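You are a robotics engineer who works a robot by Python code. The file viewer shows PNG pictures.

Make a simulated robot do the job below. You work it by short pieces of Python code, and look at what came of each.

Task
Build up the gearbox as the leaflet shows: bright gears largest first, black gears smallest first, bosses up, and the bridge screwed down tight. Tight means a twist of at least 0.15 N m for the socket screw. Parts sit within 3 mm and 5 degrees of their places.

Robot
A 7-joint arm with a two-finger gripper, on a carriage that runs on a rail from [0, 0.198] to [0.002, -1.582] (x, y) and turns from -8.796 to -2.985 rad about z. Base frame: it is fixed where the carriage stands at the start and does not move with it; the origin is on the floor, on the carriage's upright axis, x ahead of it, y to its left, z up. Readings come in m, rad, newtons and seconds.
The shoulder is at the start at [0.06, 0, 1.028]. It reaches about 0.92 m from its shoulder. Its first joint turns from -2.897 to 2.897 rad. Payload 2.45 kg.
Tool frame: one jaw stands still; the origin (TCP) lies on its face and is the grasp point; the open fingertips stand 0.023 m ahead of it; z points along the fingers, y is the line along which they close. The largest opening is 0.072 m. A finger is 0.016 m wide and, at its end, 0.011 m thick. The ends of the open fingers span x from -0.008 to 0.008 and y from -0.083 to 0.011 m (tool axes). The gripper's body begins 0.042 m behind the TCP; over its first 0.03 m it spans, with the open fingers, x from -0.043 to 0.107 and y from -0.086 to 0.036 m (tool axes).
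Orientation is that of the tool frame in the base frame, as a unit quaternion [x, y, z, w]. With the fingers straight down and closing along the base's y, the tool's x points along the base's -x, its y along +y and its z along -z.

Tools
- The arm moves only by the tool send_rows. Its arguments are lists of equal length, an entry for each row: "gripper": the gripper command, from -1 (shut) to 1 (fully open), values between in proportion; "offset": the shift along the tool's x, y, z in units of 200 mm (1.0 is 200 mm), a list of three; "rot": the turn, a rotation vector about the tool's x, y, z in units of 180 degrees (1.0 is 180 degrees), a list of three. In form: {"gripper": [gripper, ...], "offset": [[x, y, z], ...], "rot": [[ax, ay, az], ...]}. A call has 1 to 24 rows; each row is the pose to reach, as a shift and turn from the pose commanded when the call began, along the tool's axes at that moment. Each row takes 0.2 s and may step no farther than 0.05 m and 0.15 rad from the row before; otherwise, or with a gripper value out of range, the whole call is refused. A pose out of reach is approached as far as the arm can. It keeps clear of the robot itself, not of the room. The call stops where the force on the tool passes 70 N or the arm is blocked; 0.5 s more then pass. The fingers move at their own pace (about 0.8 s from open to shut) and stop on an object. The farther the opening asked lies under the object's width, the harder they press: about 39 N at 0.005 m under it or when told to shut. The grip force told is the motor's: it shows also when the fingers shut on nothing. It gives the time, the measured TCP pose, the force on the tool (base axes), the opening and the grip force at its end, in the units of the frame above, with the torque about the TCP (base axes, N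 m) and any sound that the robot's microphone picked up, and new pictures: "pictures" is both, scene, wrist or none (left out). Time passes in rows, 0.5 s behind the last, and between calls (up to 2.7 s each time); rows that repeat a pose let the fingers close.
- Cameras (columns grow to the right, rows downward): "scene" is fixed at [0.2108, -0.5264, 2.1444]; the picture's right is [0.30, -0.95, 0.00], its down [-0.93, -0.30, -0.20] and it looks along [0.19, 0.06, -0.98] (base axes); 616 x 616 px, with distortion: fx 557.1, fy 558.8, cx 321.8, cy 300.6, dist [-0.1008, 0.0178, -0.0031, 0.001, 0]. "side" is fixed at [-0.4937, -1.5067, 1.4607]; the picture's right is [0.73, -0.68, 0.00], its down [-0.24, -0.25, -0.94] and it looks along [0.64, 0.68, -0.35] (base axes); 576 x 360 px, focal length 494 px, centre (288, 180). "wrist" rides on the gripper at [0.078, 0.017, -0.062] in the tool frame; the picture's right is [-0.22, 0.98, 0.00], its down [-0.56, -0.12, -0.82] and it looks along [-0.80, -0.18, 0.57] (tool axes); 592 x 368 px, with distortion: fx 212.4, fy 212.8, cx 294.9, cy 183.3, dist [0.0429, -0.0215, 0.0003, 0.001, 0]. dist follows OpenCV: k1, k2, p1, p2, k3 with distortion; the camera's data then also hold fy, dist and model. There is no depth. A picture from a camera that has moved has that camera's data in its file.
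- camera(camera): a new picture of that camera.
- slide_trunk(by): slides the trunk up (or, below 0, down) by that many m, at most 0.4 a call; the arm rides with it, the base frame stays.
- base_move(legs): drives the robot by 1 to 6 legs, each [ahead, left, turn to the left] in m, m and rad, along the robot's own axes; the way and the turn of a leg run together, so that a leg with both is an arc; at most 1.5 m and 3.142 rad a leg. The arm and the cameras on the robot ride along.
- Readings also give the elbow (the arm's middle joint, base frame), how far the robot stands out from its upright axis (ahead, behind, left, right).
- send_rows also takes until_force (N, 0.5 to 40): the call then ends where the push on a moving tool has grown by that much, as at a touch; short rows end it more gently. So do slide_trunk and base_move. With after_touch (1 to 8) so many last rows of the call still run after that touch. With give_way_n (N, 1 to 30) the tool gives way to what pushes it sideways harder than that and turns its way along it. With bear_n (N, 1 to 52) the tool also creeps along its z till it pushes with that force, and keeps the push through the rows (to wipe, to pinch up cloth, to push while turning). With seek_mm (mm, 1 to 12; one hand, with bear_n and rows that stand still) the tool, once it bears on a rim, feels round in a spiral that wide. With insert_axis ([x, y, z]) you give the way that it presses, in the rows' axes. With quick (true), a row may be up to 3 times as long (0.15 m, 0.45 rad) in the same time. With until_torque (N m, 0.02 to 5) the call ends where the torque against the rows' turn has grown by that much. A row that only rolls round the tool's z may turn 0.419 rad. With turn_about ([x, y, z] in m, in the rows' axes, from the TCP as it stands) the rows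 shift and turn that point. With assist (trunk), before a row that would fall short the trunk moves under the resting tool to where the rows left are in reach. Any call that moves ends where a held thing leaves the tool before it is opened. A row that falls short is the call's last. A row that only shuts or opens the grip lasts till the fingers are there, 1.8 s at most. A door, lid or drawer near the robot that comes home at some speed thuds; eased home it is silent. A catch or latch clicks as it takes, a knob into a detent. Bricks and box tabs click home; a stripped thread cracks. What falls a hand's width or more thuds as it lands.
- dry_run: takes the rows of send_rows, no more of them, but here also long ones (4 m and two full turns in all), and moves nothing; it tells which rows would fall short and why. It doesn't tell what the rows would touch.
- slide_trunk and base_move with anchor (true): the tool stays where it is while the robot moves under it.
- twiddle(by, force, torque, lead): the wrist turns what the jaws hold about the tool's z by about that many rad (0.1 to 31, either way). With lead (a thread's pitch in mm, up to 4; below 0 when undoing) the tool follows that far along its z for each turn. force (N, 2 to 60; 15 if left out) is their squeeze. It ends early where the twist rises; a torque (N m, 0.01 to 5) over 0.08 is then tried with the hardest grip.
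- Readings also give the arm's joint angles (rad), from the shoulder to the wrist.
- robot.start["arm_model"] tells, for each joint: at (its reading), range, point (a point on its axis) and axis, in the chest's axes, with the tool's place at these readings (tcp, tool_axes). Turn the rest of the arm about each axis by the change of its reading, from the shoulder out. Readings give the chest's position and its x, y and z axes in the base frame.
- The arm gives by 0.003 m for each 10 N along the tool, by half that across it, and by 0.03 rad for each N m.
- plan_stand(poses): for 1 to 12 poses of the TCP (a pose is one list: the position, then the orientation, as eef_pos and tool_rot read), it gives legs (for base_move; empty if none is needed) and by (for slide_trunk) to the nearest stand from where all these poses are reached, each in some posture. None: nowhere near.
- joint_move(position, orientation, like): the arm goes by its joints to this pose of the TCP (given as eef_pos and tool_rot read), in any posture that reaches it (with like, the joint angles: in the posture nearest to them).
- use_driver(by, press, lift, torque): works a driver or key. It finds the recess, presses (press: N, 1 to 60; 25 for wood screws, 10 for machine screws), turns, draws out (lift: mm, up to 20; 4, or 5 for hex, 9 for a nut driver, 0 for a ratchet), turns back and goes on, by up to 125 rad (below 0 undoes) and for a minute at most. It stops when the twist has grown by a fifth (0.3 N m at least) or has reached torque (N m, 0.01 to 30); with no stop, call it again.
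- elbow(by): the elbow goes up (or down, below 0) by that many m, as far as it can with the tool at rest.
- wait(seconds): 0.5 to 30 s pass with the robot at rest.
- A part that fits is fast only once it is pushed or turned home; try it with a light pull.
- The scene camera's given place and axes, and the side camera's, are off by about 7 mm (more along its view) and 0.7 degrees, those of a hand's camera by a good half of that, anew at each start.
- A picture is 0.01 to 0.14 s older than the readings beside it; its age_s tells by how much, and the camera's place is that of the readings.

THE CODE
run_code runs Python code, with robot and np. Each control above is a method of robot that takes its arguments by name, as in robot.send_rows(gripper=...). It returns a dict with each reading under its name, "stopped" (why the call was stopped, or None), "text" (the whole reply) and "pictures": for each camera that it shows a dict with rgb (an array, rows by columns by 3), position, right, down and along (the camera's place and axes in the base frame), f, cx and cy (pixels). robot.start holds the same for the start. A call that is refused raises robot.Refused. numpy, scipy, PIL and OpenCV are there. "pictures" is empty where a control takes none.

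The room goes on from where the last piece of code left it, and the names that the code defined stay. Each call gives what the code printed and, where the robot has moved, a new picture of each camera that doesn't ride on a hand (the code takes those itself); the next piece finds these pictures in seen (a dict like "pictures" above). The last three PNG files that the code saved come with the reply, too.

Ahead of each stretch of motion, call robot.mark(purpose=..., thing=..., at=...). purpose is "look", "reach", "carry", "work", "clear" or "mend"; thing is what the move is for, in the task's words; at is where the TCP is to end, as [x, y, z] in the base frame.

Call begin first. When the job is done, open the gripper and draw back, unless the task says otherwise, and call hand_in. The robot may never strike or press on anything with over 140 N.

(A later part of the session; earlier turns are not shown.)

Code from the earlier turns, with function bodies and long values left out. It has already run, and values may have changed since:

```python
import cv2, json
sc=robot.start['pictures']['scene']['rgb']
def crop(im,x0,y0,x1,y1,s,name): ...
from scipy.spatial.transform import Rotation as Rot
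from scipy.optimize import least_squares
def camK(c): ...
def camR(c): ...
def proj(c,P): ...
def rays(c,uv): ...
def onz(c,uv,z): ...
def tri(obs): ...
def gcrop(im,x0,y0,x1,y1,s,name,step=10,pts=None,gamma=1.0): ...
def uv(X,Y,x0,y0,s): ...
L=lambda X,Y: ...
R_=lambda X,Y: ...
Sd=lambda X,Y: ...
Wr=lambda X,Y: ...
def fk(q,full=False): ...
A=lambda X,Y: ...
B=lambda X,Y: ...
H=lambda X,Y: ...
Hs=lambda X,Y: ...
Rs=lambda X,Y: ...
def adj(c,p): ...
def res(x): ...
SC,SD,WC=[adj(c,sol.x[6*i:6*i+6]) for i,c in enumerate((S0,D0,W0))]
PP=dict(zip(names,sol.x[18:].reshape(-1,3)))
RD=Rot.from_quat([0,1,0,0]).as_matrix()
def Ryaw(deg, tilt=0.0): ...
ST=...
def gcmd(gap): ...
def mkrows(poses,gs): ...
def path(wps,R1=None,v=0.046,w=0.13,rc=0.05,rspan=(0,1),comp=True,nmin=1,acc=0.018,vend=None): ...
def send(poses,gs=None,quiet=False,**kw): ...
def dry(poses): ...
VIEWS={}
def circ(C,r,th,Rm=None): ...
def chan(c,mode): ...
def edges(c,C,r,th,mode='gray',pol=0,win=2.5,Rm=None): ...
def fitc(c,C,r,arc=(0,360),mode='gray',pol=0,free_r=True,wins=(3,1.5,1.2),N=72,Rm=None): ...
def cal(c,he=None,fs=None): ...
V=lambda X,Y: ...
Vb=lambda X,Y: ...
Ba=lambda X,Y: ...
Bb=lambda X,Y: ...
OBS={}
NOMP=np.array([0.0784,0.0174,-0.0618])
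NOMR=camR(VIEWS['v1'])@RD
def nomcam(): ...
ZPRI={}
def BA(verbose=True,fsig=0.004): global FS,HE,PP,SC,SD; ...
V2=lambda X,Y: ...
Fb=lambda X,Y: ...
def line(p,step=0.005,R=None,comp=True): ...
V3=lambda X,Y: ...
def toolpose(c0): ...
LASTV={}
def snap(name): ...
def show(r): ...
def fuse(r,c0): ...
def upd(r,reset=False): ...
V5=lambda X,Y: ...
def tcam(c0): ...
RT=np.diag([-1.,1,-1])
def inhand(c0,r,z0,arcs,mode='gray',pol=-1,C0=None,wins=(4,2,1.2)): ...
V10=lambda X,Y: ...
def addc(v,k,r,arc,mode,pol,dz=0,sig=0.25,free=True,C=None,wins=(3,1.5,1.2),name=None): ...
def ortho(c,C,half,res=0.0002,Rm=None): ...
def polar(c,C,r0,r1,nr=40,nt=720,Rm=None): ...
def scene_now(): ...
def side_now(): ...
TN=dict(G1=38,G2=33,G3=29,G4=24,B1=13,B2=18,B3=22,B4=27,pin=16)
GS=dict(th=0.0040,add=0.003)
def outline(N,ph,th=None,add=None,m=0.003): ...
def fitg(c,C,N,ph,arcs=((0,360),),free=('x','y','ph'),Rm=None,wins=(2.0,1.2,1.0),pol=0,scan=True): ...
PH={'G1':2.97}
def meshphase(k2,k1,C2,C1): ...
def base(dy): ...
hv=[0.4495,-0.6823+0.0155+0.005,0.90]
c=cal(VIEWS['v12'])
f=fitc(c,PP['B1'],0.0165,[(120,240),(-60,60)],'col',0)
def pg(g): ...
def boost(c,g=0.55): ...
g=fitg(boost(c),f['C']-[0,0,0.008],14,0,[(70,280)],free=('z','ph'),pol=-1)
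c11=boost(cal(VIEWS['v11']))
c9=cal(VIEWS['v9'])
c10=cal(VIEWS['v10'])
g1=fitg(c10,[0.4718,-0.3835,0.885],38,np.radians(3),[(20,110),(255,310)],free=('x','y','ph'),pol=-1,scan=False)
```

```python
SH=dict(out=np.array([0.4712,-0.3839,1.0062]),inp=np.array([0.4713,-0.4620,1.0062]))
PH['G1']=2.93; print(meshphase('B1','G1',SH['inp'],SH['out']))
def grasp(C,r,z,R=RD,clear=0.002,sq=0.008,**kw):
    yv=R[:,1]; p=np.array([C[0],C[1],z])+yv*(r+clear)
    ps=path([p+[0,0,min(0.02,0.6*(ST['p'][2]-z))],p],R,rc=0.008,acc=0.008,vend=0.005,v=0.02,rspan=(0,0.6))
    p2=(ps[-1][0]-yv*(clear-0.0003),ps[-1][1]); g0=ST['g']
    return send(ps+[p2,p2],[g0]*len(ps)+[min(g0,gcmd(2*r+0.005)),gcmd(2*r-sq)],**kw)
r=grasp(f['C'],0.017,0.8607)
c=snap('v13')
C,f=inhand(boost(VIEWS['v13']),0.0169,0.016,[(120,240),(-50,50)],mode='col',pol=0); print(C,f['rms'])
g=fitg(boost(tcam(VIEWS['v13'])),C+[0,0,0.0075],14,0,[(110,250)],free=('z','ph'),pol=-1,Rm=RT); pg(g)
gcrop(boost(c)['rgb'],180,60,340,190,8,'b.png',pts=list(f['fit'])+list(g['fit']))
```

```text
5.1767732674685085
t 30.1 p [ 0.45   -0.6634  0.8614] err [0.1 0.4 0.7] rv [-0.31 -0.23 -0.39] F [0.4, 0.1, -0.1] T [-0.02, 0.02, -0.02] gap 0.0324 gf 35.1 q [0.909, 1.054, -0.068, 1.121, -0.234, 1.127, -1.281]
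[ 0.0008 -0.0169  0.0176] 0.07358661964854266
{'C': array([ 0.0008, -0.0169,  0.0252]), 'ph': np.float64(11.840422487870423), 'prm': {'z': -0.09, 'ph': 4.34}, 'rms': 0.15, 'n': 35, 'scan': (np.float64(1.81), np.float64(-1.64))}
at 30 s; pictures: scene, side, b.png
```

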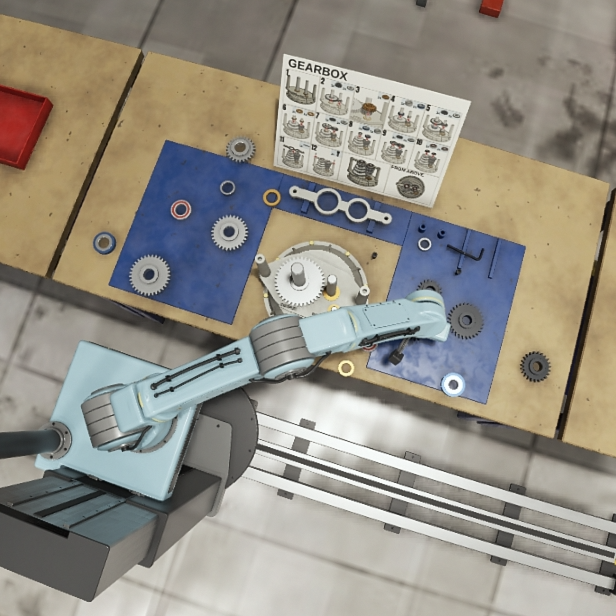

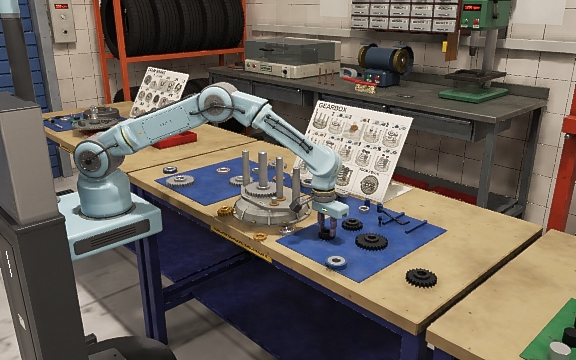

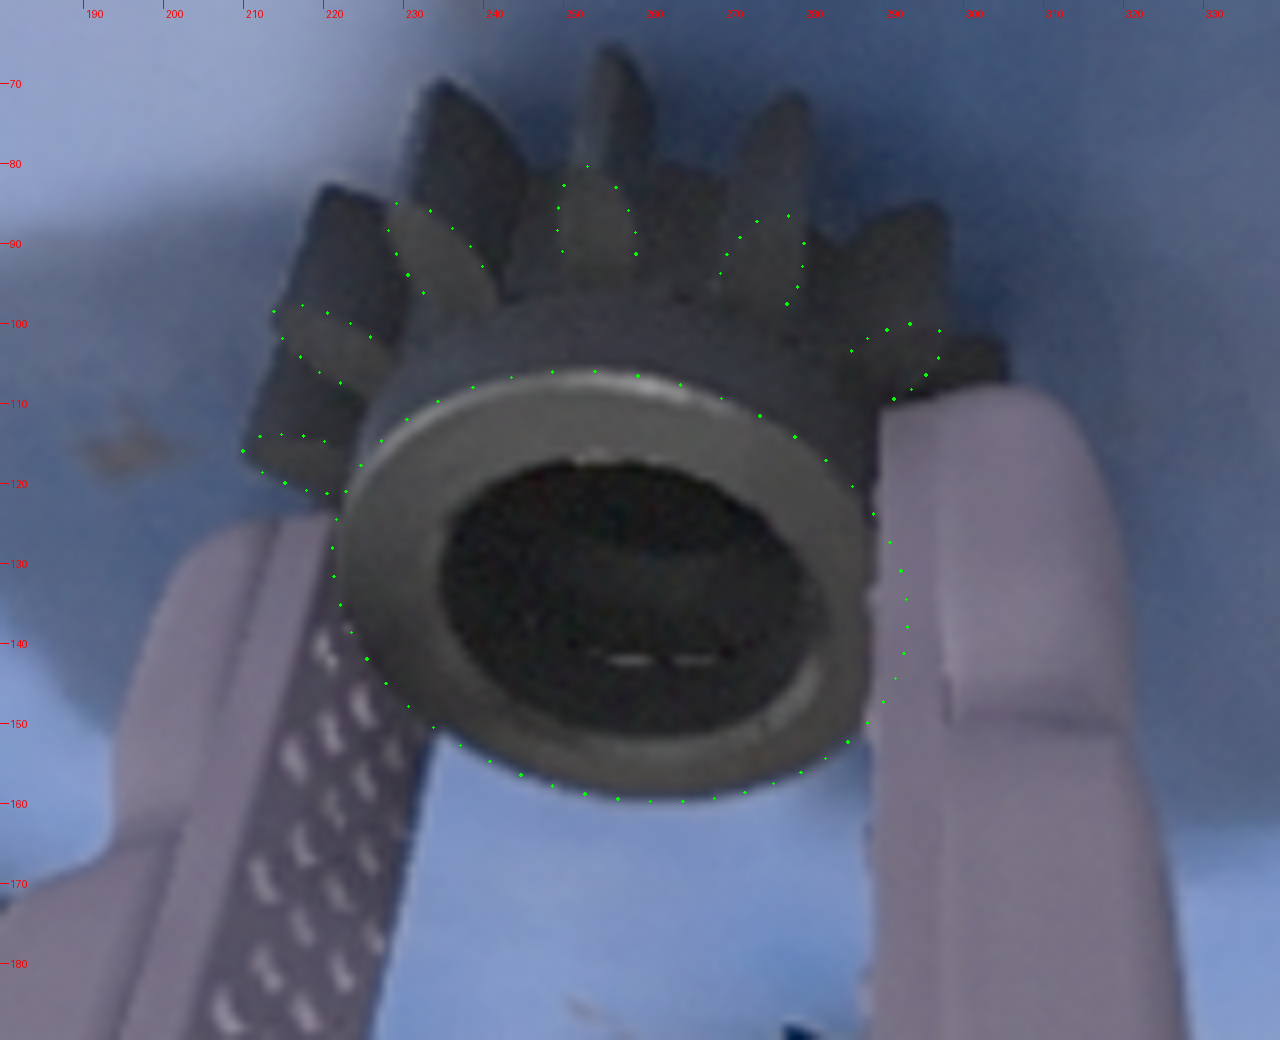

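```python
ST['eR']=np.zeros(3)
def upd(r,reset=False):
    c0=robot.camera(camera='wrist')['pictures']['wrist']; c1=fuse(r,c0)
    if reset=='all': ST['cR']=Rot.from_rotvec(-ST['eR']).as_matrix()@c1['tR']
    ST['eR']=0.55*ST['eR']+0.45*Rot.from_matrix(c1['tR']@ST['cR'].T).as_rotvec()
    R=Rot.from_rotvec(ST['eR']).as_matrix()@ST['cR']
    if Rot.from_matrix(R@c1['tR'].T).magnitude()>0.008: R=c1['tR']
    c1['tR']=R; c1['position']=c1['tp']+R@NOMP; c1['right'],c1['down'],c1['along']=NOMR@R.T
    ST['p'],ST['R']=c1['tp'].copy(),R.copy(); ST['last']=r; LASTV['c']=c1
    if reset: ST['cp']=ST['p'].copy()
ST['eR']=np.radians([0.0,-0.1,-0.1])+Rot.from_matrix(RD@ST['cR'].T).as_rotvec(); ST['R']=Rot.from_rotvec(ST['eR']).as_matrix()@ST['cR']
def base(dy):
    r=robot.base_move(legs=[[0,dy,0]]); upd(r,'all'); show(r); print(r['chest position'],r['chest axes'][0]); return r
def over(S,C,yaw,h,gapz=0.008):
    R=Ryaw(yaw); return S+[0,0,h+gapz]-R@C,R
def carry(S,C,yaw,h,name,gapz=0.008,zs=None,rc=0.08):
    t,R=over(S,C,yaw,h,gapz); p=ST['p']; zs=zs or t[2]+0.012
    d=np.r_[(t-p)[:2],0]; L=np.linalg.norm(d)
    ps=path([[p[0],p[1],zs],[t[0],t[1],zs],t],R,rc=[min(0.17,max(0.04,L-0.16)),0.02],acc=0.014,vend=0.008,rspan=(0.1,0.85))
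    robot.mark(purpose='carry',thing=name,at=[float(t[0]),float(t[1]),0.968])
    return send(ps)
IH=C.copy(); yaw=5.1-11.84
r=carry(SH['inp'],IH,yaw,0.021,'smallest black gear')
c=snap('v14')
C,f=inhand(boost(VIEWS['v14']),0.0169,0.0176,[(120,240),(-50,50)],mode='col',pol=0); print(C,f['rms'],'part xy',ST['p']+ST['R']@C)
g=fitg(boost(tcam(VIEWS['v14'])),C+[0,0,0.0075],14,0,[(110,250)],free=('z','ph'),pol=-1,Rm=RT); pg(g)
gcrop(boost(c,0.7)['rgb'],140,0,440,200,5,'b.png',pts=list(proj(c,circ(SH['inp'],0.0087,np.linspace(0,6.28,30))))+list(proj(c,circ(SH['out'],0.0116,np.linspace(0,6.28,30)))))
```

```text
t 33.3 p [ 0.474  -0.4465  1.0535] err [-0.  -0.8  1.4] rv [ 0.02  0.04 -6.67] F [0.0, 0.5, -0.9] T [0.02, -0.01, -0.02] gap 0.0324 gf 38.1 q [0.579, 0.489, -0.11, 1.623, -0.276, 1.216, -0.925]
[ 0.0007 -0.0169  0.0178] 0.08441395231844023 part xy [ 0.4713 -0.4632  1.0358]
{'C': array([ 0.0007, -0.0169,  0.0257]), 'ph': np.float64(-2.548490762720318), 'prm': {'z': -0.47, 'ph': -0.93}, 'rms': 0.29, 'n': 11, 'scan': (np.float64(0.2), np.float64(-1.4))}
at 33 s; pictures: scene, side, b.png
```

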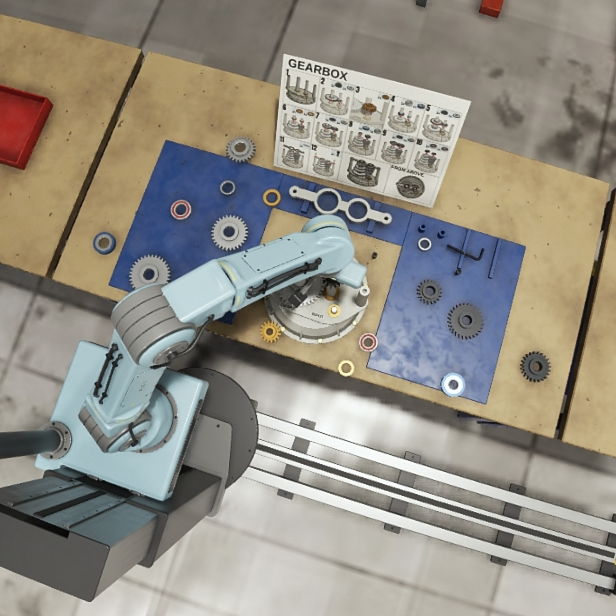

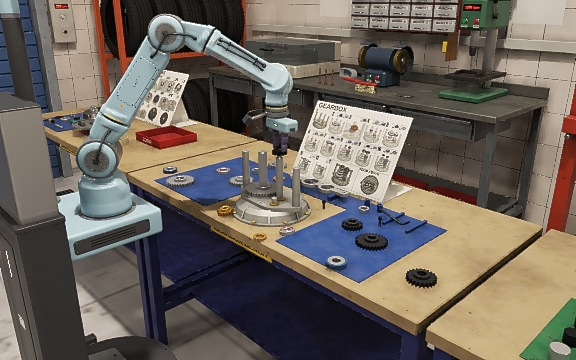

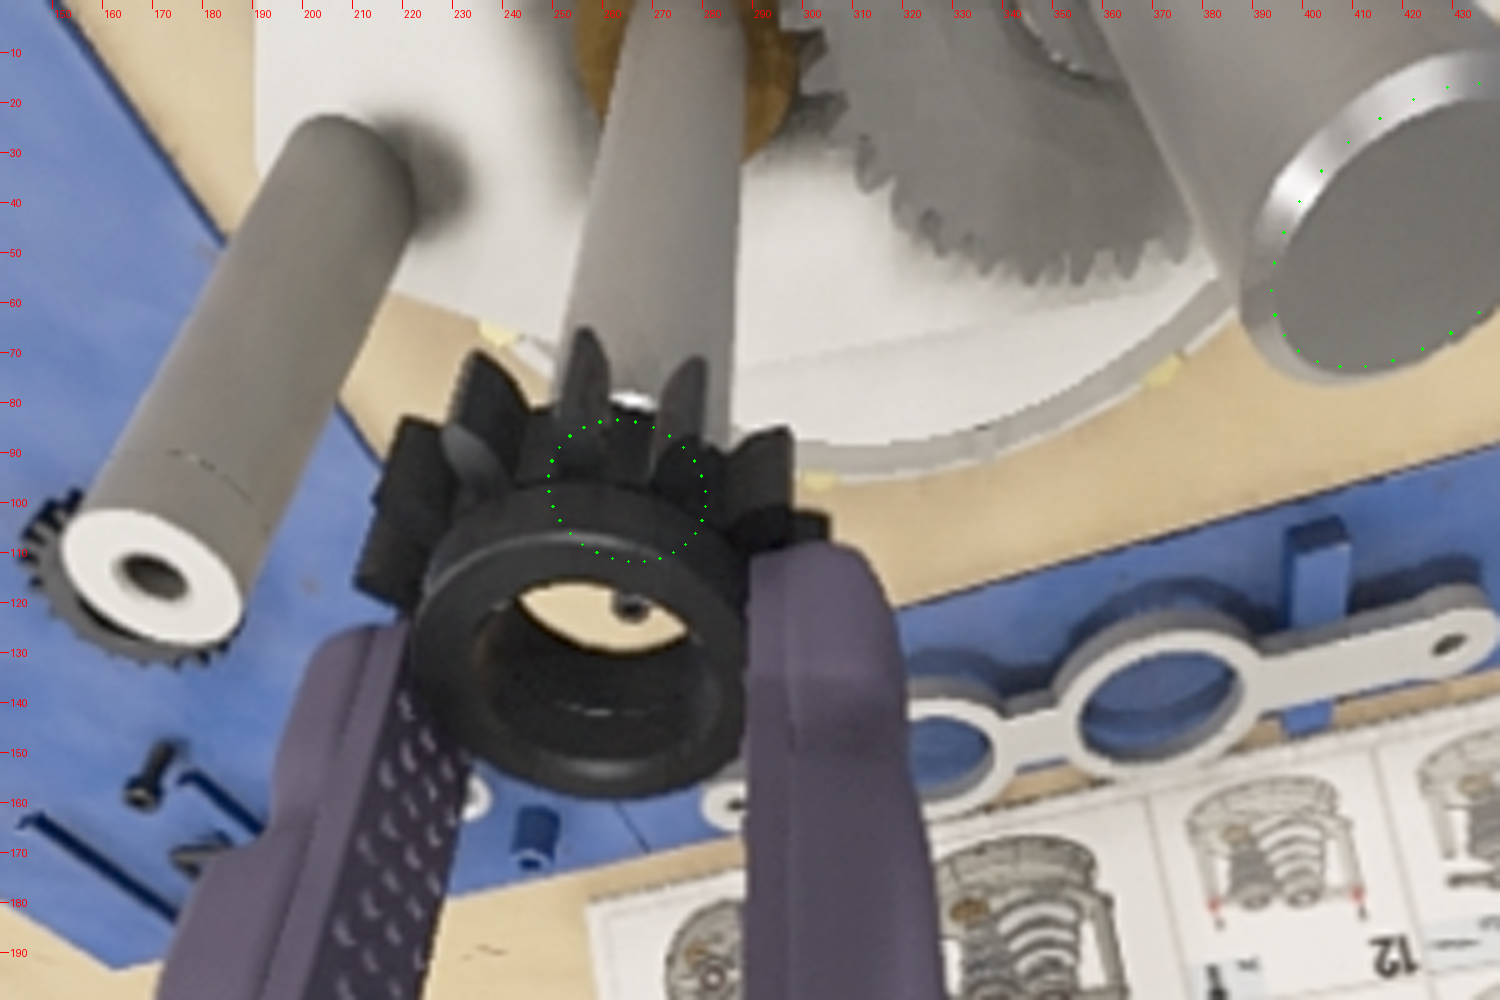

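```python
OBS.pop(('v11','in')); OBS.pop(('v5','B2'))
allp=[]
addc('v14','out',0.0116,[(-100,60),(170,260)],'col',0,wins=(2,1.2)); addc('v14','pR',0.011,[(0,360)],'gray',-1); addc('v14','bhL',0.0041,(0,360),'gray',1)
addc('v11','in',0.0111,[(100,260)],'col',0,dz=-0.0024,free=False,wins=(2,1.2))
addc('v10','in',0.0111,[(130,230)],'col',0,dz=-0.0024,free=False,wins=(2,1.2),name='tmp'); OBS.pop(('v10','tmp'))
addc('v10','out',0.014,[(130,230)],'col',0,dz=-0.0024,free=False,wins=(2,1.2),name='tmp'); OBS.pop(('v10','tmp'))
s=BA(['out','in','pL','pR','stub','wo','wi'])
```

```text
v14 out [ 0.4721 -0.3836  1.0065] 0.01154 0.11 48
v14 pR [ 0.472  -0.5356  0.99  ] 0.01098 0.08 72
v14 bhL [ 0.6952 -0.2984  0.8497] 0.00418 0.08 72
v11 in [ 0.4714 -0.4616  1.006 ] 0.0111 0.1 28
v10 in [ 0.4725 -0.4622  1.006 ] 0.0111 0.09 20
v10 out [ 0.4721 -0.3833  1.0065] 0.014 0.16 17
HE [ 0.0007  0.004   0.0112  0.0097 -0.0054  0.0043] +- [0.0004 0.0003 0.0008 0.0012 0.001  0.0009] FS -0.0012 0.0017 rms 0.63 fing [-1.4 -0.6  2.1  0.8 -1.   2.3 -0.9 -0.9  2.1  0.8  0.6 -1. ]
cam in tool [ 0.067   0.0156 -0.0586]
out [ 0.4715 -0.3837  1.0065] [0.5 0.6 0.6] {'scene': 0.2, 'side': 0.2, 'start': 0.6, 'v1': 0.2, 'v5': 0.6, 'v10': 0.1, 'v8': 0.3, 'v11': 0.1, 'v14': 0.1}
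in [ 0.4715 -0.4619  1.0065] [0.5 0.6 0.6] {'scene': 0.2, 'side': 0.4, 'v1': 0.1, 'v10': 0.1, 'v7': 0.1, 'v11': 0.0}
pL [ 0.4711 -0.2977  0.9903] [0.6 0.6 0.8] {'scene': 0.4, 'side': 0.2, 'start': 0.2, 'v1': 0.3, 'v10': 0.1}
pR [ 0.4714 -0.5349  0.9902] [0.6 0.7 0.8] {'scene': 0.1, 'side': 0.3, 'start': 0.3, 'v11': 0.0, 'v14': 0.0}
stub [ 0.4312 -0.4813  0.8905] [0.6 0.7 1.1] {'scene': 0.3, 'side': 0.2, 'v1': 0.3}
wo [ 0.4713 -0.3838  0.8721] [0.6 0.6 0.8] {'v1': 0.1, 'scene': 0.3, 'side': 0.1}
wi [ 0.4715 -0.4618  0.8722] [0.6 0.6 0.8] {'v1': 0.0, 'scene': 0.2, 'v5': 0.5, 'v10': 0.0, 'v9': 0.1}
at 33 s; pictures: none, as the robot has not moved
```

```python
SH=dict(out=np.array([0.4715,-0.3837,1.0065]),inp=np.array([0.4715,-0.4619,1.0065]),pL=np.array([0.4712,-0.2977,0.9902]),pR=np.array([0.4714,-0.5349,0.9902]))
RS=dict(out=0.014,inp=0.011,pL=0.011,pR=0.011)
def hullmask(m,c,P,pad=3):
    Q=(P-c['position'])@camR(c).T; P=P[Q[:,2]>0.35*np.linalg.norm(Q,axis=1)]
    if len(P)<3: return
    h=cv2.convexHull(np.round(proj(c,P)).astype(np.int32)); cv2.fillConvexPoly(m,h,1); cv2.polylines(m,[h],True,1,2*pad+1)
def occl(c0,part=None):
    t=tcam(c0); m=np.zeros(c0['rgb'].shape[:2],np.uint8); g=c0['gap']; th=np.linspace(0,2*np.pi,40)
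    for y0,sg in ((0,1),(-g,-1)):
        hullmask(m,t,np.array([[x,y0+sg*d,z] for x in(-.009,.009) for z,w in((.0235,.012),(-.045,.016)) for d in(0,w)]))
    m[235:]=1
    for (C,r,h0,h1) in part or []: hullmask(m,t,np.vstack([circ(C+[0,0,h0],r,th),circ(C+[0,0,h1],r,th)]))
    return m
def locate(c0,part=None,keys=('out','inp','pL','pR'),draw=None):
    c=cal(c0); m=occl(c0,part); d=np.zeros(6); L=[]; im=c['rgb'].astype(float)
    th=np.radians(np.arange(0,360,4.0))
    for k in keys:
        S=SH[k]; az=np.arctan2(*(c['position']-S)[[1,0]]); near=np.cos(th-az)
        if k in('out','inp'):
            L.append((k,S,RS[k]-0.0024,th)); L.append((k,S-[0,0,0.0024],RS[k],th[near>0.1]))
        else: L.append((k,S,RS[k],th))
    def cam(d): return adj(c,d)
    for win in (2.5,1.5,1.0):
        E=[]; cc=cam(d)
        for k,S,r,t in L:
            if ((S-c['position'])@camR(c)[2])<0.45*np.linalg.norm(S-c['position']): continue
            e,n,ok,g=edges(cc,S,r,t,'col',0,win); ok&=g>12
            ij=np.clip(np.round(e).astype(int),0,[591,367]); ok&=m[ij[:,1],ij[:,0]]==0
            if ok.sum()>5: E.append((k,circ(S,r,t[ok]),e[ok],n[ok]))
        def f(x):
            cc=cam(x); return np.concatenate([((proj(cc,P)-e)*n).sum(1)/0.6 for k,P,e,n in E]+[x[:3]/0.0006*0.5,x[3:]/0.0012*0.5])
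        s=least_squares(f,d,x_scale=1e-3,loss='soft_l1',f_scale=0.5); d=s.x
    cc=cam(d); dR=camR(cc).T@camR(c); R=dR@c0['tR']; p=cc['position']+dR@(c0['tp']-c['position'])
    print('locate: shift mm',((p-c0['tp'])*1000).round(2),'rot',np.degrees(Rot.from_matrix(dR).as_rotvec()).round(2),[(k,len(e)) for k,P,e,n in E],'med px',(np.median(np.abs(s.fun[:-6]))*0.6).round(2))
    if draw: gcrop(c['rgb'],0,0,592,240,2.6,draw,step=20,pts=np.vstack([proj(cc,P) for k,P,e,n in E]))
    return p,R,cc
C,f=inhand(boost(VIEWS['v14']),0.0169,0.0176,[(120,240),(-50,50)],mode='col',pol=0)
p,R,cc=locate(VIEWS['v14'],[(C,0.024,0,0.022)],draw='a.png')
dxy=(SH['inp']-(p+R@C))[:2]; print('part off',dxy*1000,'yaw',np.degrees(np.arctan2(-R[1,0],-R[0,0])))
def insert(dxy,zend,F=8,dyaw=0,v=0.005):
    xy=ST['p'][:2]+dxy; R=Rot.from_euler('z',dyaw,degrees=True).as_matrix()@ST['R']
    ps=path([[*xy,ST['p'][2]-0.003],[*xy,zend]],R,v=v,acc=0.002,rc=0.002,vend=0.003,rspan=(0,0.08))
    return send(ps,until_force=F)
r=insert(dxy,0.9675)
c=snap('v15'); gcrop(boost(c,0.7)['rgb'],120,0,440,270,4,'b.png')
```

```text
locate: shift mm [-0.41  0.05 -0.28] rot [ 0.09 -0.01  0.1 ] [('out', 63), ('out', 37), ('pL', 18), ('pR', 90)] med px 0.24
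part off [0.5164 1.3216] yaw -6.564516201755691
t 37.7 p [ 0.4739 -0.4448  0.9666] err [-0.6 -0.4  0.5] rv [-0.03  0.17 -6.77] F [-3.8, 1.6, -0.1] T [0.03, 0.02, -0.05] gap 0.0324 gf 38.0 q [0.581, 0.599, -0.101, 1.73, -0.183, 0.958, -0.845]
at 38 s; pictures: scene, side, a.png, b.png
```

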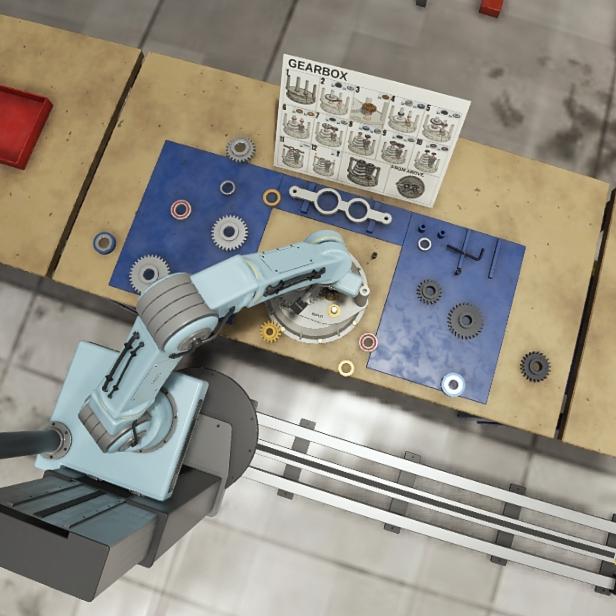

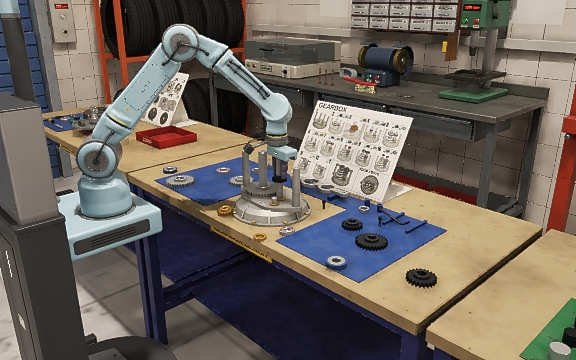

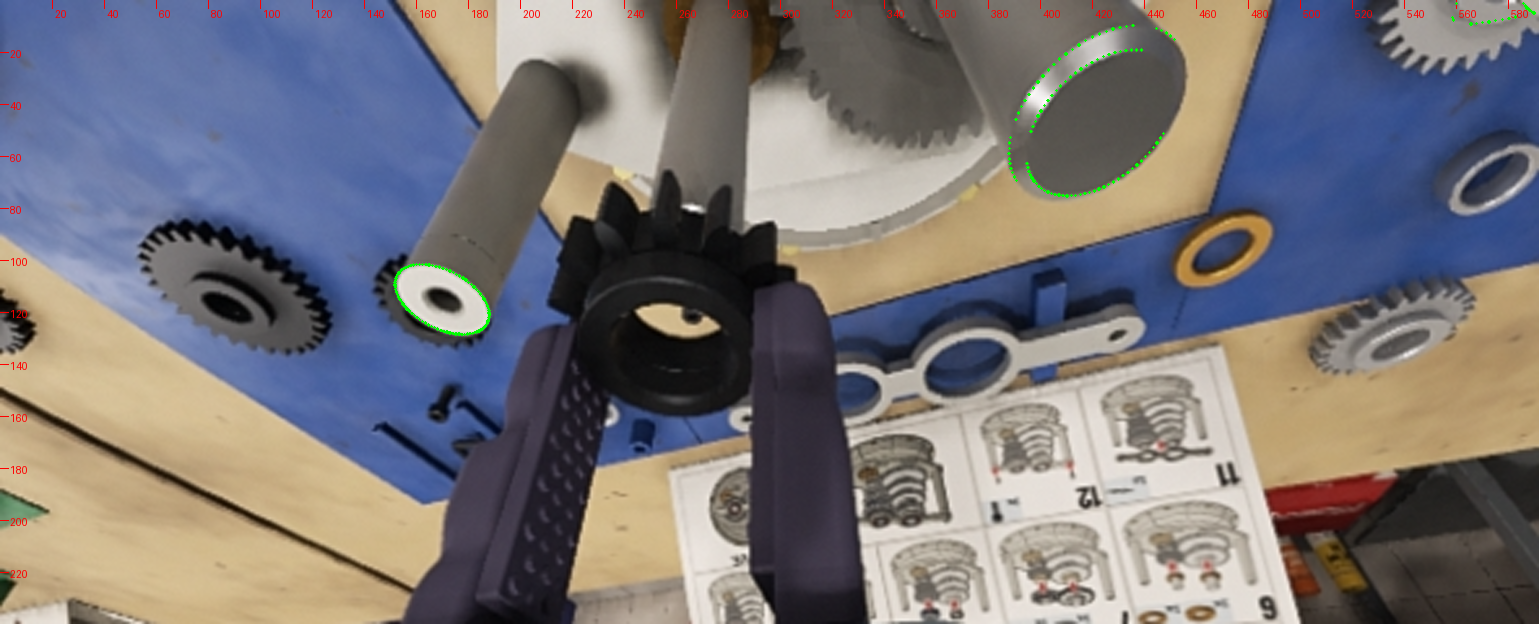

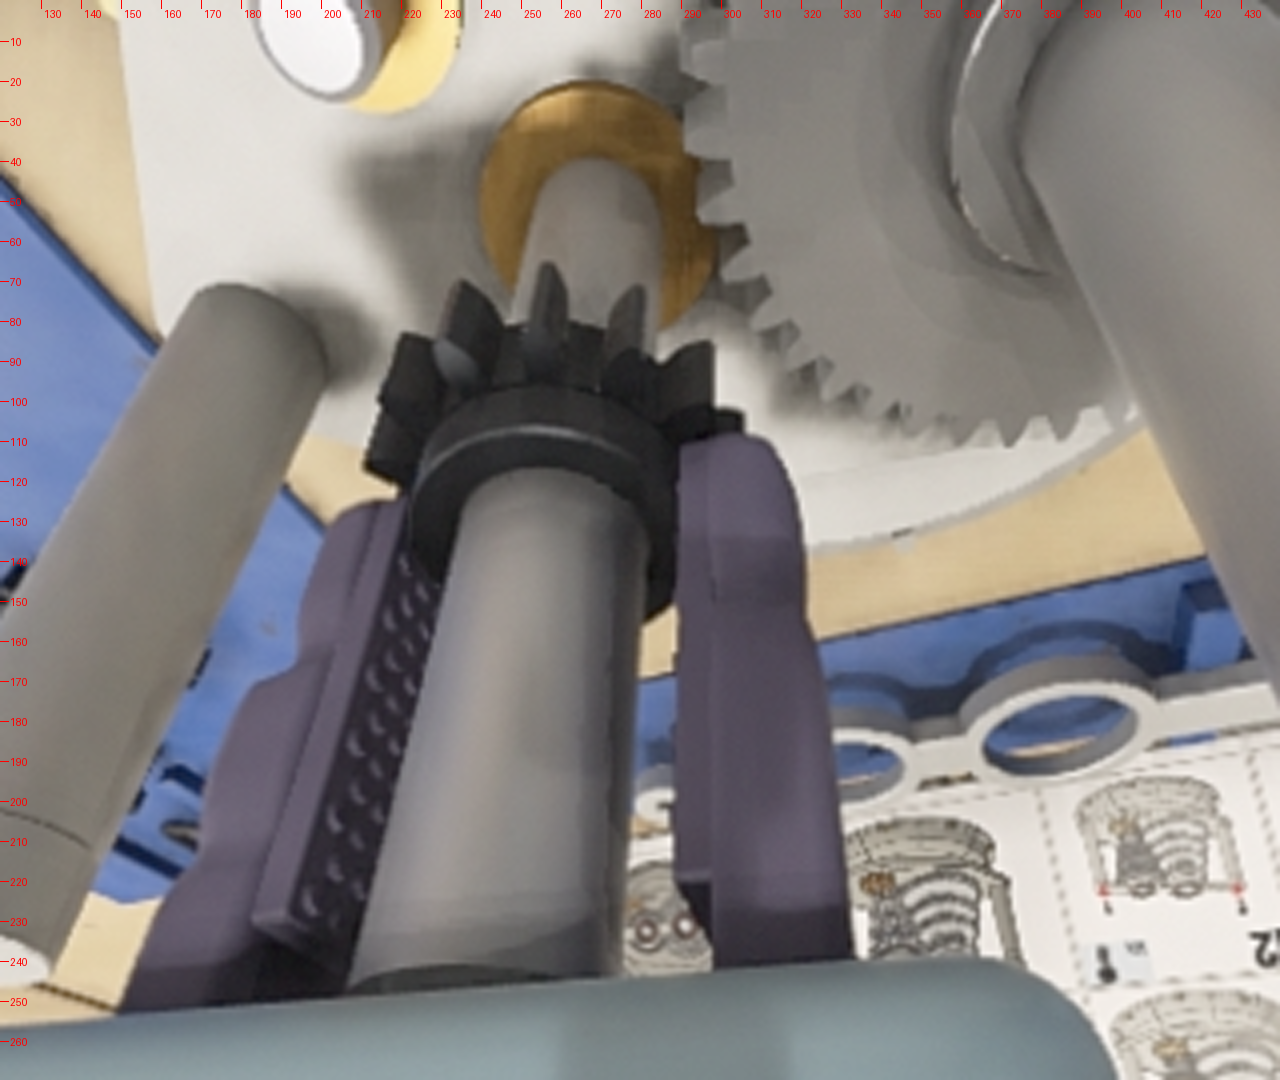

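```python
c=cal(VIEWS['v15']); g1=fitg(c,[0.4715,-0.3837,0.8855],38,np.radians(2.9),[(250,370)],free=('x','y','ph'),pol=-1,scan=False); pg(g1)
print('B1 phase',11.84+np.degrees(np.arctan2(-ST['R'][1,0],-ST['R'][0,0])), 'need',meshphase('B1','G1',SH['inp'],SH['out']))
def release(w,F=None,dz=0.0,op=0.007):
    F=np.array(ST['last']['contact_force'] if F is None else F)
    d=np.r_[np.clip(F[:2]*0.00018,-0.001,0.001),dz]; p=ST['cp']+d; R=ST['cR']; g0=ST['g']
    return send([(p,R),(p,R),(p+R[:,1]*0.001,R)],[g0,g0,gcmd(w+op)])
r=release(0.034)
c=snap('v16'); gcrop(boost(c,0.7)['rgb'],180,0,400,150,7,'b.png')
```

```text
{'C': array([ 0.4718, -0.3833,  0.8855]), 'ph': np.float64(1.9315226049435195), 'prm': {'x': 0.29, 'y': 0.45, 'ph': -0.96}, 'rms': 0.16, 'n': 64, 'scan': None}
B1 phase 5.065577607886107 need 4.904285714285681
t 38.7 p [ 0.4738 -0.4439  0.9665] err [-0.2 -0.7  0.4] rv [-0.07  0.17 -6.75] F [0.3, 0.5, 0.1] T [-0.02, 0.01, 0.02] gap 0.041 gf 0.1 q [0.581, 0.595, -0.099, 1.737, -0.18, 0.951, -0.845]
at 39 s; pictures: scene, side, b.png
```

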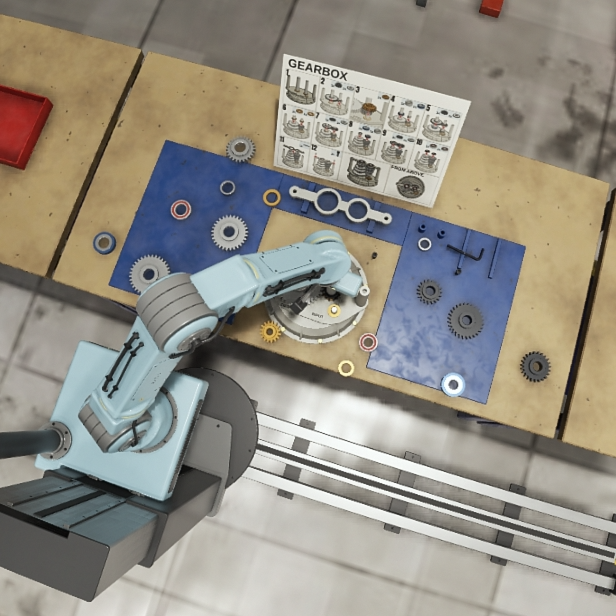

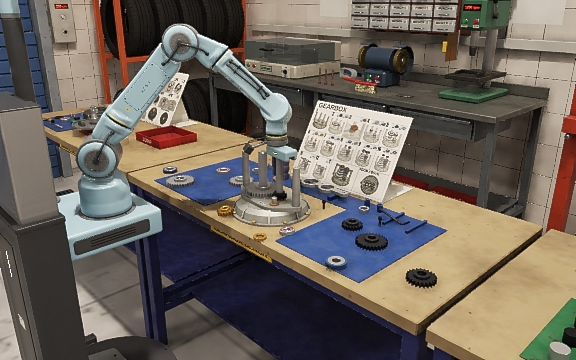

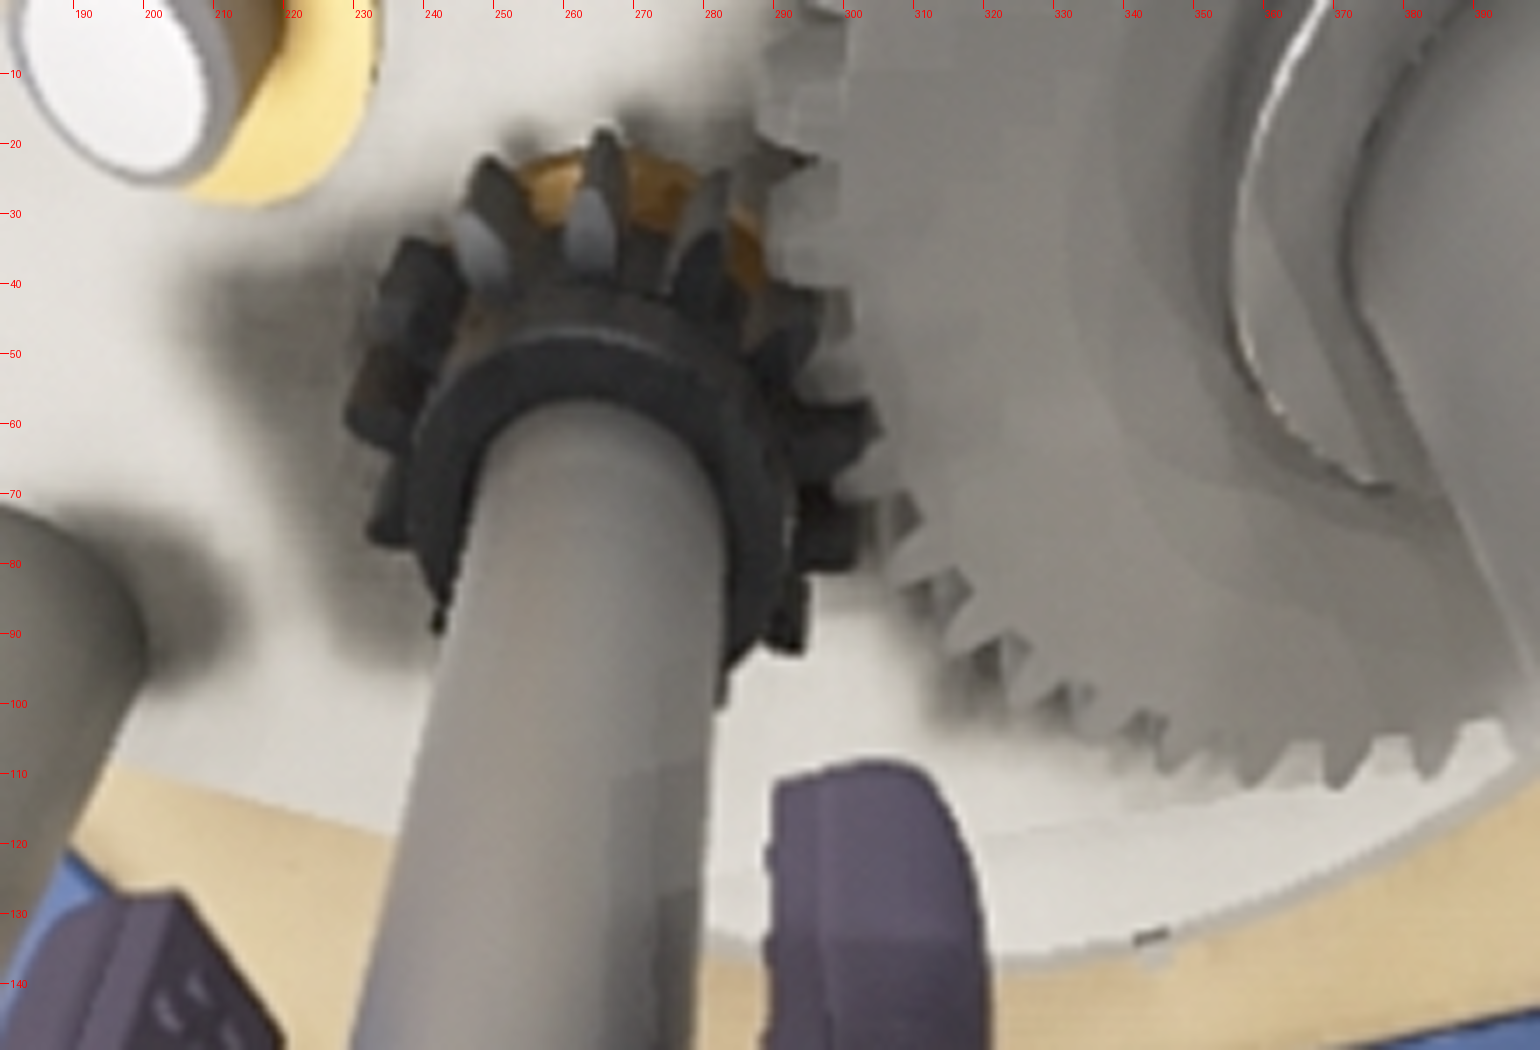

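```python
c=cal(VIEWS['v16']); cb=boost(c)
def height(c,S,r,z0,arcs,mode='col',pol=0,wins=(3,1.5,1.2)):
    # circle of known radius on a known upright axis: solve its height
    th=np.concatenate([np.radians(np.arange(a,b,4.)) for a,b in arcs]); z=z0
    for win in wins:
        e,n,ok,g=edges(c,[S[0],S[1],z],r,th,mode,pol,win)
        s=least_squares(lambda x:((proj(c,circ([S[0],S[1],x[0]],r,th))-e)*n).sum(1)[ok],[z],x_scale=1e-3,loss='cauchy',f_scale=0.3); z=s.x[0]
    return round(z,4),round(float(np.median(np.abs(s.fun))),2)
f=fitc(cb,[0.4715,-0.4619,0.893],0.0169,[(90,280)],'col',0); print(f['C'],f['r'],f['rms'])
g=fitg(cb,[0.4715,-0.4619,0.8855],14,np.radians(5),[(100,270)],free=('x','y','ph'),pol=0,scan=False); pg(g)
g1=fitg(c,[0.4715,-0.3837,0.8855],38,np.radians(2.9),[(250,370)],free=('x','y','ph'),pol=0,scan=False); pg(g1)
allp=list(f['fit'])+list(g['fit'])+list(g1['fit'])
addc('v16','stub',0.0055,[(-100,110)],'gray',-1,wins=(3,1.5)); addc('v16','ws',0.0148,[(-10,70)],'yel',-1,free=False)
addc('v15','stub',0.0055,[(-100,110)],'gray',-1,wins=(3,1.5)); addc('v15','wi',0.0197,[(110,300)],'yel',-1,free=False)
gcrop(cb['rgb'],180,0,400,150,7,'b.png',pts=allp)
s=BA(['out','in','stub','ws','wi','pin'])
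```

```text
[ 0.4724 -0.4627  0.893 ] 0.016731928286231403 0.13366842563108583
{'C': array([ 0.4721, -0.4625,  0.8855]), 'ph': np.float64(3.3338858829465714), 'prm': {'x': 0.56, 'y': -0.55, 'ph': -0.61}, 'rms': 0.2, 'n': 54, 'scan': None}
{'C': array([ 0.471 , -0.3835,  0.8855]), 'ph': np.float64(3.054289394263657), 'prm': {'x': -0.54, 'y': 0.21, 'ph': 0.15}, 'rms': 0.12, 'n': 97, 'scan': None}
v16 stub [ 0.431  -0.4815  0.8905] 0.00612 0.01 42
v16 ws [ 0.4311 -0.481   0.8721] 0.0148 0.17 15
v15 stub [ 0.4308 -0.4813  0.8905] 0.00609 0.01 40
v15 wi [ 0.4709 -0.4614  0.8722] 0.0197 0.21 27
HE [ 0.0007  0.004   0.0112  0.0094 -0.0053  0.0041] +- [0.0004 0.0003 0.0008 0.0012 0.001  0.0009] FS -0.0013 0.0017 rms 0.63 fing [-1.5 -0.6  2.1  0.8 -1.1  2.2 -0.9 -0.9  2.1  0.8  0.6 -1. ]
cam in tool [ 0.067   0.0156 -0.0587]
out [ 0.4714 -0.3837  1.0065] [0.5 0.6 0.6] {'scene': 0.2, 'side': 0.2, 'start': 0.6, 'v1': 0.2, 'v5': 0.6, 'v10': 0.1, 'v8': 0.3, 'v11': 0.1, 'v14': 0.1}
in [ 0.4714 -0.4618  1.0065] [0.5 0.6 0.6] {'scene': 0.2, 'side': 0.4, 'v1': 0.1, 'v10': 0.1, 'v7': 0.1, 'v11': 0.1}
stub [ 0.431  -0.4813  0.891 ] [0.5 0.7 0.9] {'scene': 0.3, 'side': 0.3, 'v1': 0.3, 'v16': 0.1, 'v15': 0.0}
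pin [ 0.342  -0.3487  0.842 ] [1.  0.9 1.4] {'scene': 0.1, 'side': 0.3, 'start': 0.2}
wi [ 0.4714 -0.4617  0.8721] [0.5 0.6 0.8] {'v1': 0.1, 'scene': 0.2, 'v5': 0.4, 'v10': 0.1, 'v9': 0.1, 'v15': 0.2}
ws [ 0.4312 -0.4811  0.872 ] [0.5 0.6 0.8] {'v1': 0.1, 'scene': 0.0, 'side': 0.2, 'v16': 0.1}
at 39 s; pictures: b.png
```

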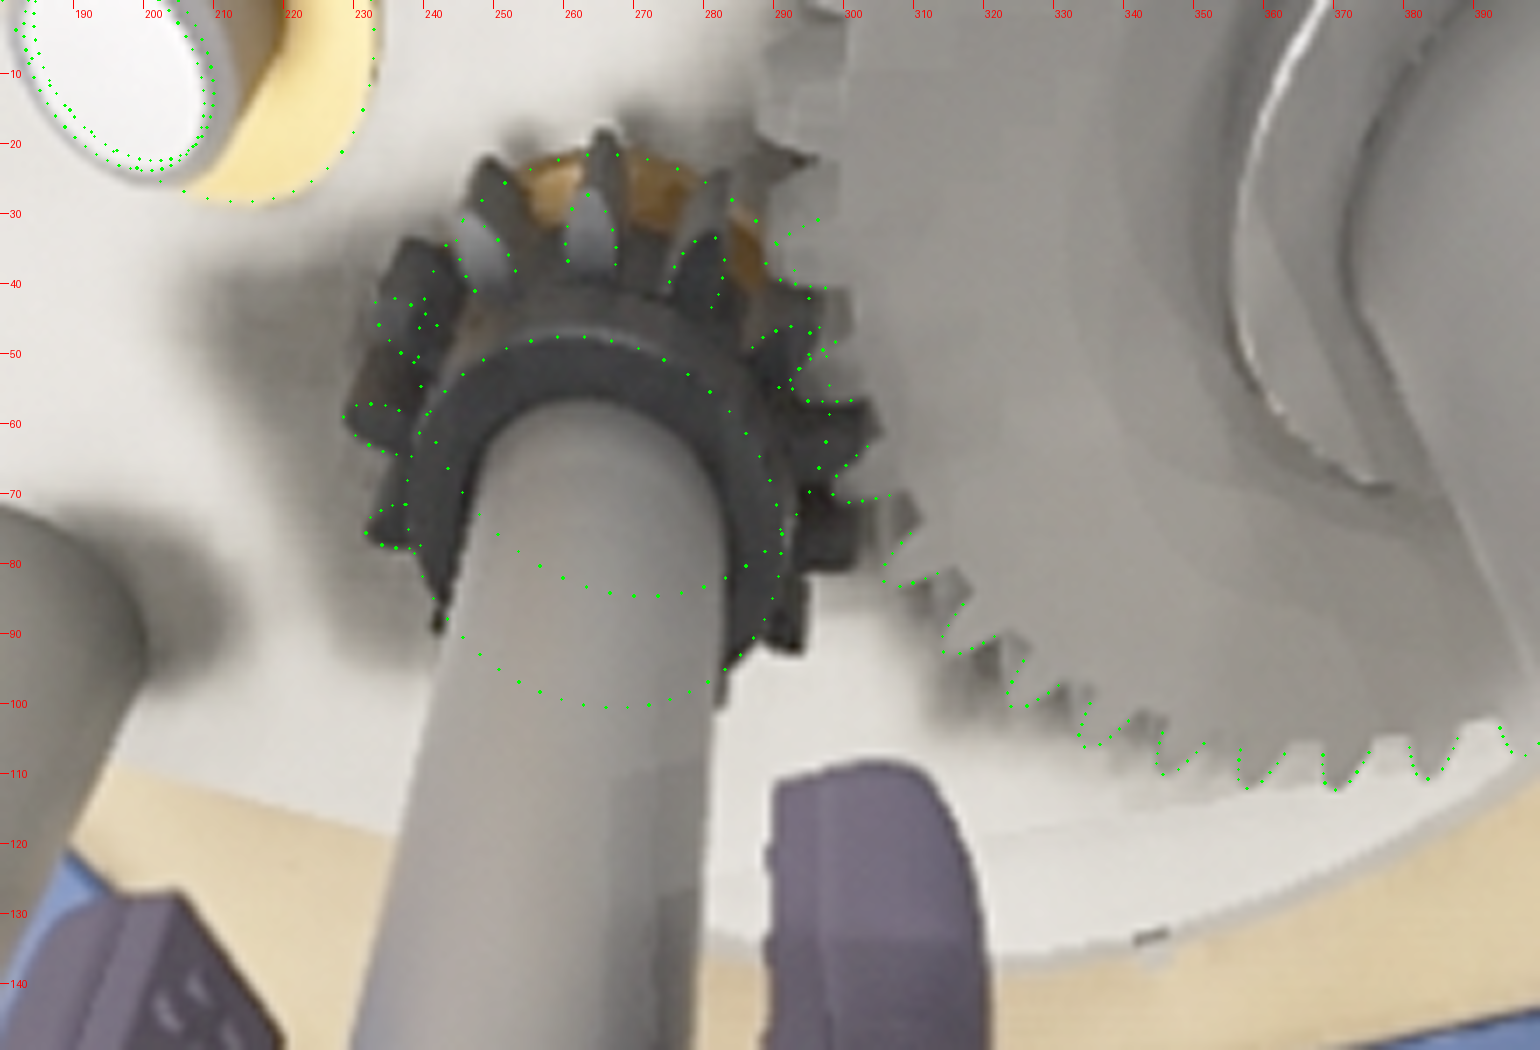

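```python
PH['B1']=3.3; SH['stub']=np.array([0.4311,-0.4812,0.891])
print('pin phase needed',meshphase('pin','B1',SH['stub'],SH['inp']))
sn=dict(SC); sn['rgb']=sc
gp=fitg(sn,PP['pin']-[0,0,0.0075],16,0,[(0,280)],free=('x','y','ph'),pol=0,wins=(1,0.7)); pg(gp)
print('slab',onz(SC,[[82,341],[208,380],[168,500],[37,465]],0.84))
print('bolt',tri([(SC,H(341,938)),(SD,Hs(218,794))]))
TILT=17
def pinpose(C,face,yaw,r=0.0135,clear=0.002,xo=0.002):
    R=Ryaw(yaw,TILT); tip=np.array([C[0],C[1],face+0.0006+(0.008-xo)*np.sin(np.radians(TILT))])
    return tip-R@np.array([xo,-(r+clear),0.023]),R
for yw in (-5.7,16.8,39.3):
    pg_,R=pinpose(PP['pin'],0.8345,yw); hv=pg_-R[:,2]*0.04
    print(yw,pg_,hv); dry(path([[0.474,-0.444,1.07],[0.335,-0.345,1.02],hv,pg_],R,rspan=(0.25,0.8),rc=0.04))
```

```text
pin phase needed 11.240378376663102
{'C': array([ 0.3428, -0.3484,  0.8345]), 'ph': np.float64(4.363262830200174), 'prm': {'x': 0.78, 'y': 0.34, 'ph': 1.83}, 'rms': 0.11, 'n': 111, 'scan': (np.float64(7.87), np.float64(7.39))}
slab [[ 0.1802  0.0801  0.84  ]
 [ 0.188  -0.2463  0.84  ]
 [-0.1019 -0.2477  0.84  ]
 [-0.1304  0.079   0.84  ]]
bolt (array([ 0.3587, -0.3758,  0.831 ]), [array([ 0.1, -0.1]), array([-0.1,  0. ])])
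-5.7 [ 0.3388 -0.3328  0.8594] [ 0.3272 -0.3316  0.8977]
12 rows; every row is in reach
16.8 [ 0.333  -0.3353  0.8594] [ 0.3218 -0.3386  0.8977]
12 rows; every row is in reach
39.3 [ 0.3285 -0.3398  0.8594] [ 0.3195 -0.3472  0.8977]
15 rows; every row is in reach
at 39 s; pictures: scene, side
```

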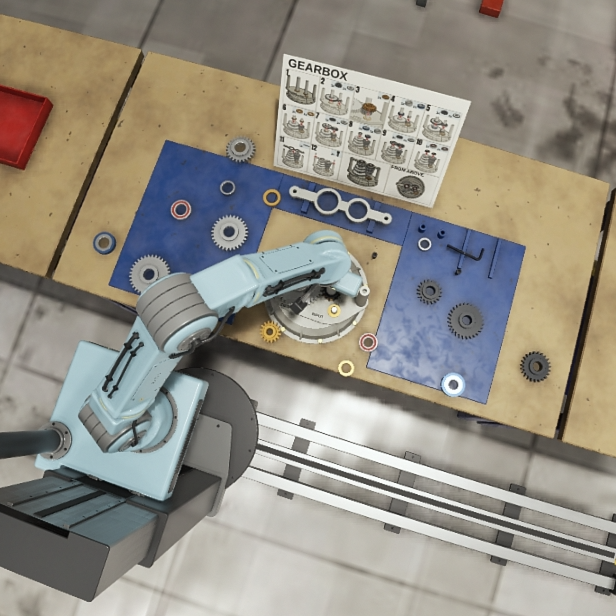

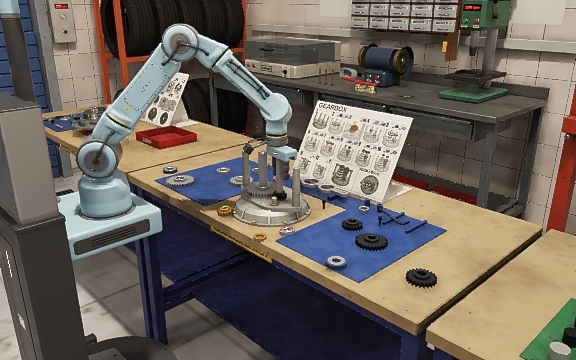

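```python
Cp=np.array([0.3426,-0.3485,0.842]); yw=-6.9
pg_,R=pinpose(Cp,0.8345,yw,clear=0.005); hv=pg_-R[:,2]*0.035
robot.mark(purpose='reach',thing='brass pinion',at=[float(x) for x in pg_])
p=ST['p']
ps=path([[p[0],p[1],1.075],[0.315,-0.345,1.03],hv],R,rspan=(0.25,0.85),rc=[0.03,0.07])
print(np.array([q[0] for q in ps]))
r=send(ps,gcmd(0.040))
c=snap('v17'); gcrop(c['rgb'],150,0,390,180,6,'b.png',pts=proj(c,[Cp]))
```

```text
[[ 0.474  -0.4431  0.9775]
 [ 0.474  -0.4431  1.0053]
 [ 0.4739 -0.4431  1.047 ]
 [ 0.4503 -0.4284  1.0678]
 [ 0.4158 -0.4069  1.0581]
 [ 0.3814 -0.3855  1.0483]
 [ 0.3485 -0.3642  1.0346]
 [ 0.3264 -0.3461  1.005 ]
 [ 0.3224 -0.3365  0.965 ]
 [ 0.3266 -0.3315  0.9247]
 [ 0.3292 -0.3286  0.9006]
 [ 0.3301 -0.3276  0.8925]]
t 41.8 p [ 0.3304 -0.327   0.8947] err [0.3 0.6 2.2] rv [ -1.21 -16.95  -6.75] F [-0.1, 0.9, -0.5] T [-0.01, 0.01, 0.0] gap 0.0393 gf 0.0 q [1.237, 0.497, 0.62, 2.562, 0.972, -0.176, -1.489]
at 42 s; pictures: scene, side, b.png
```

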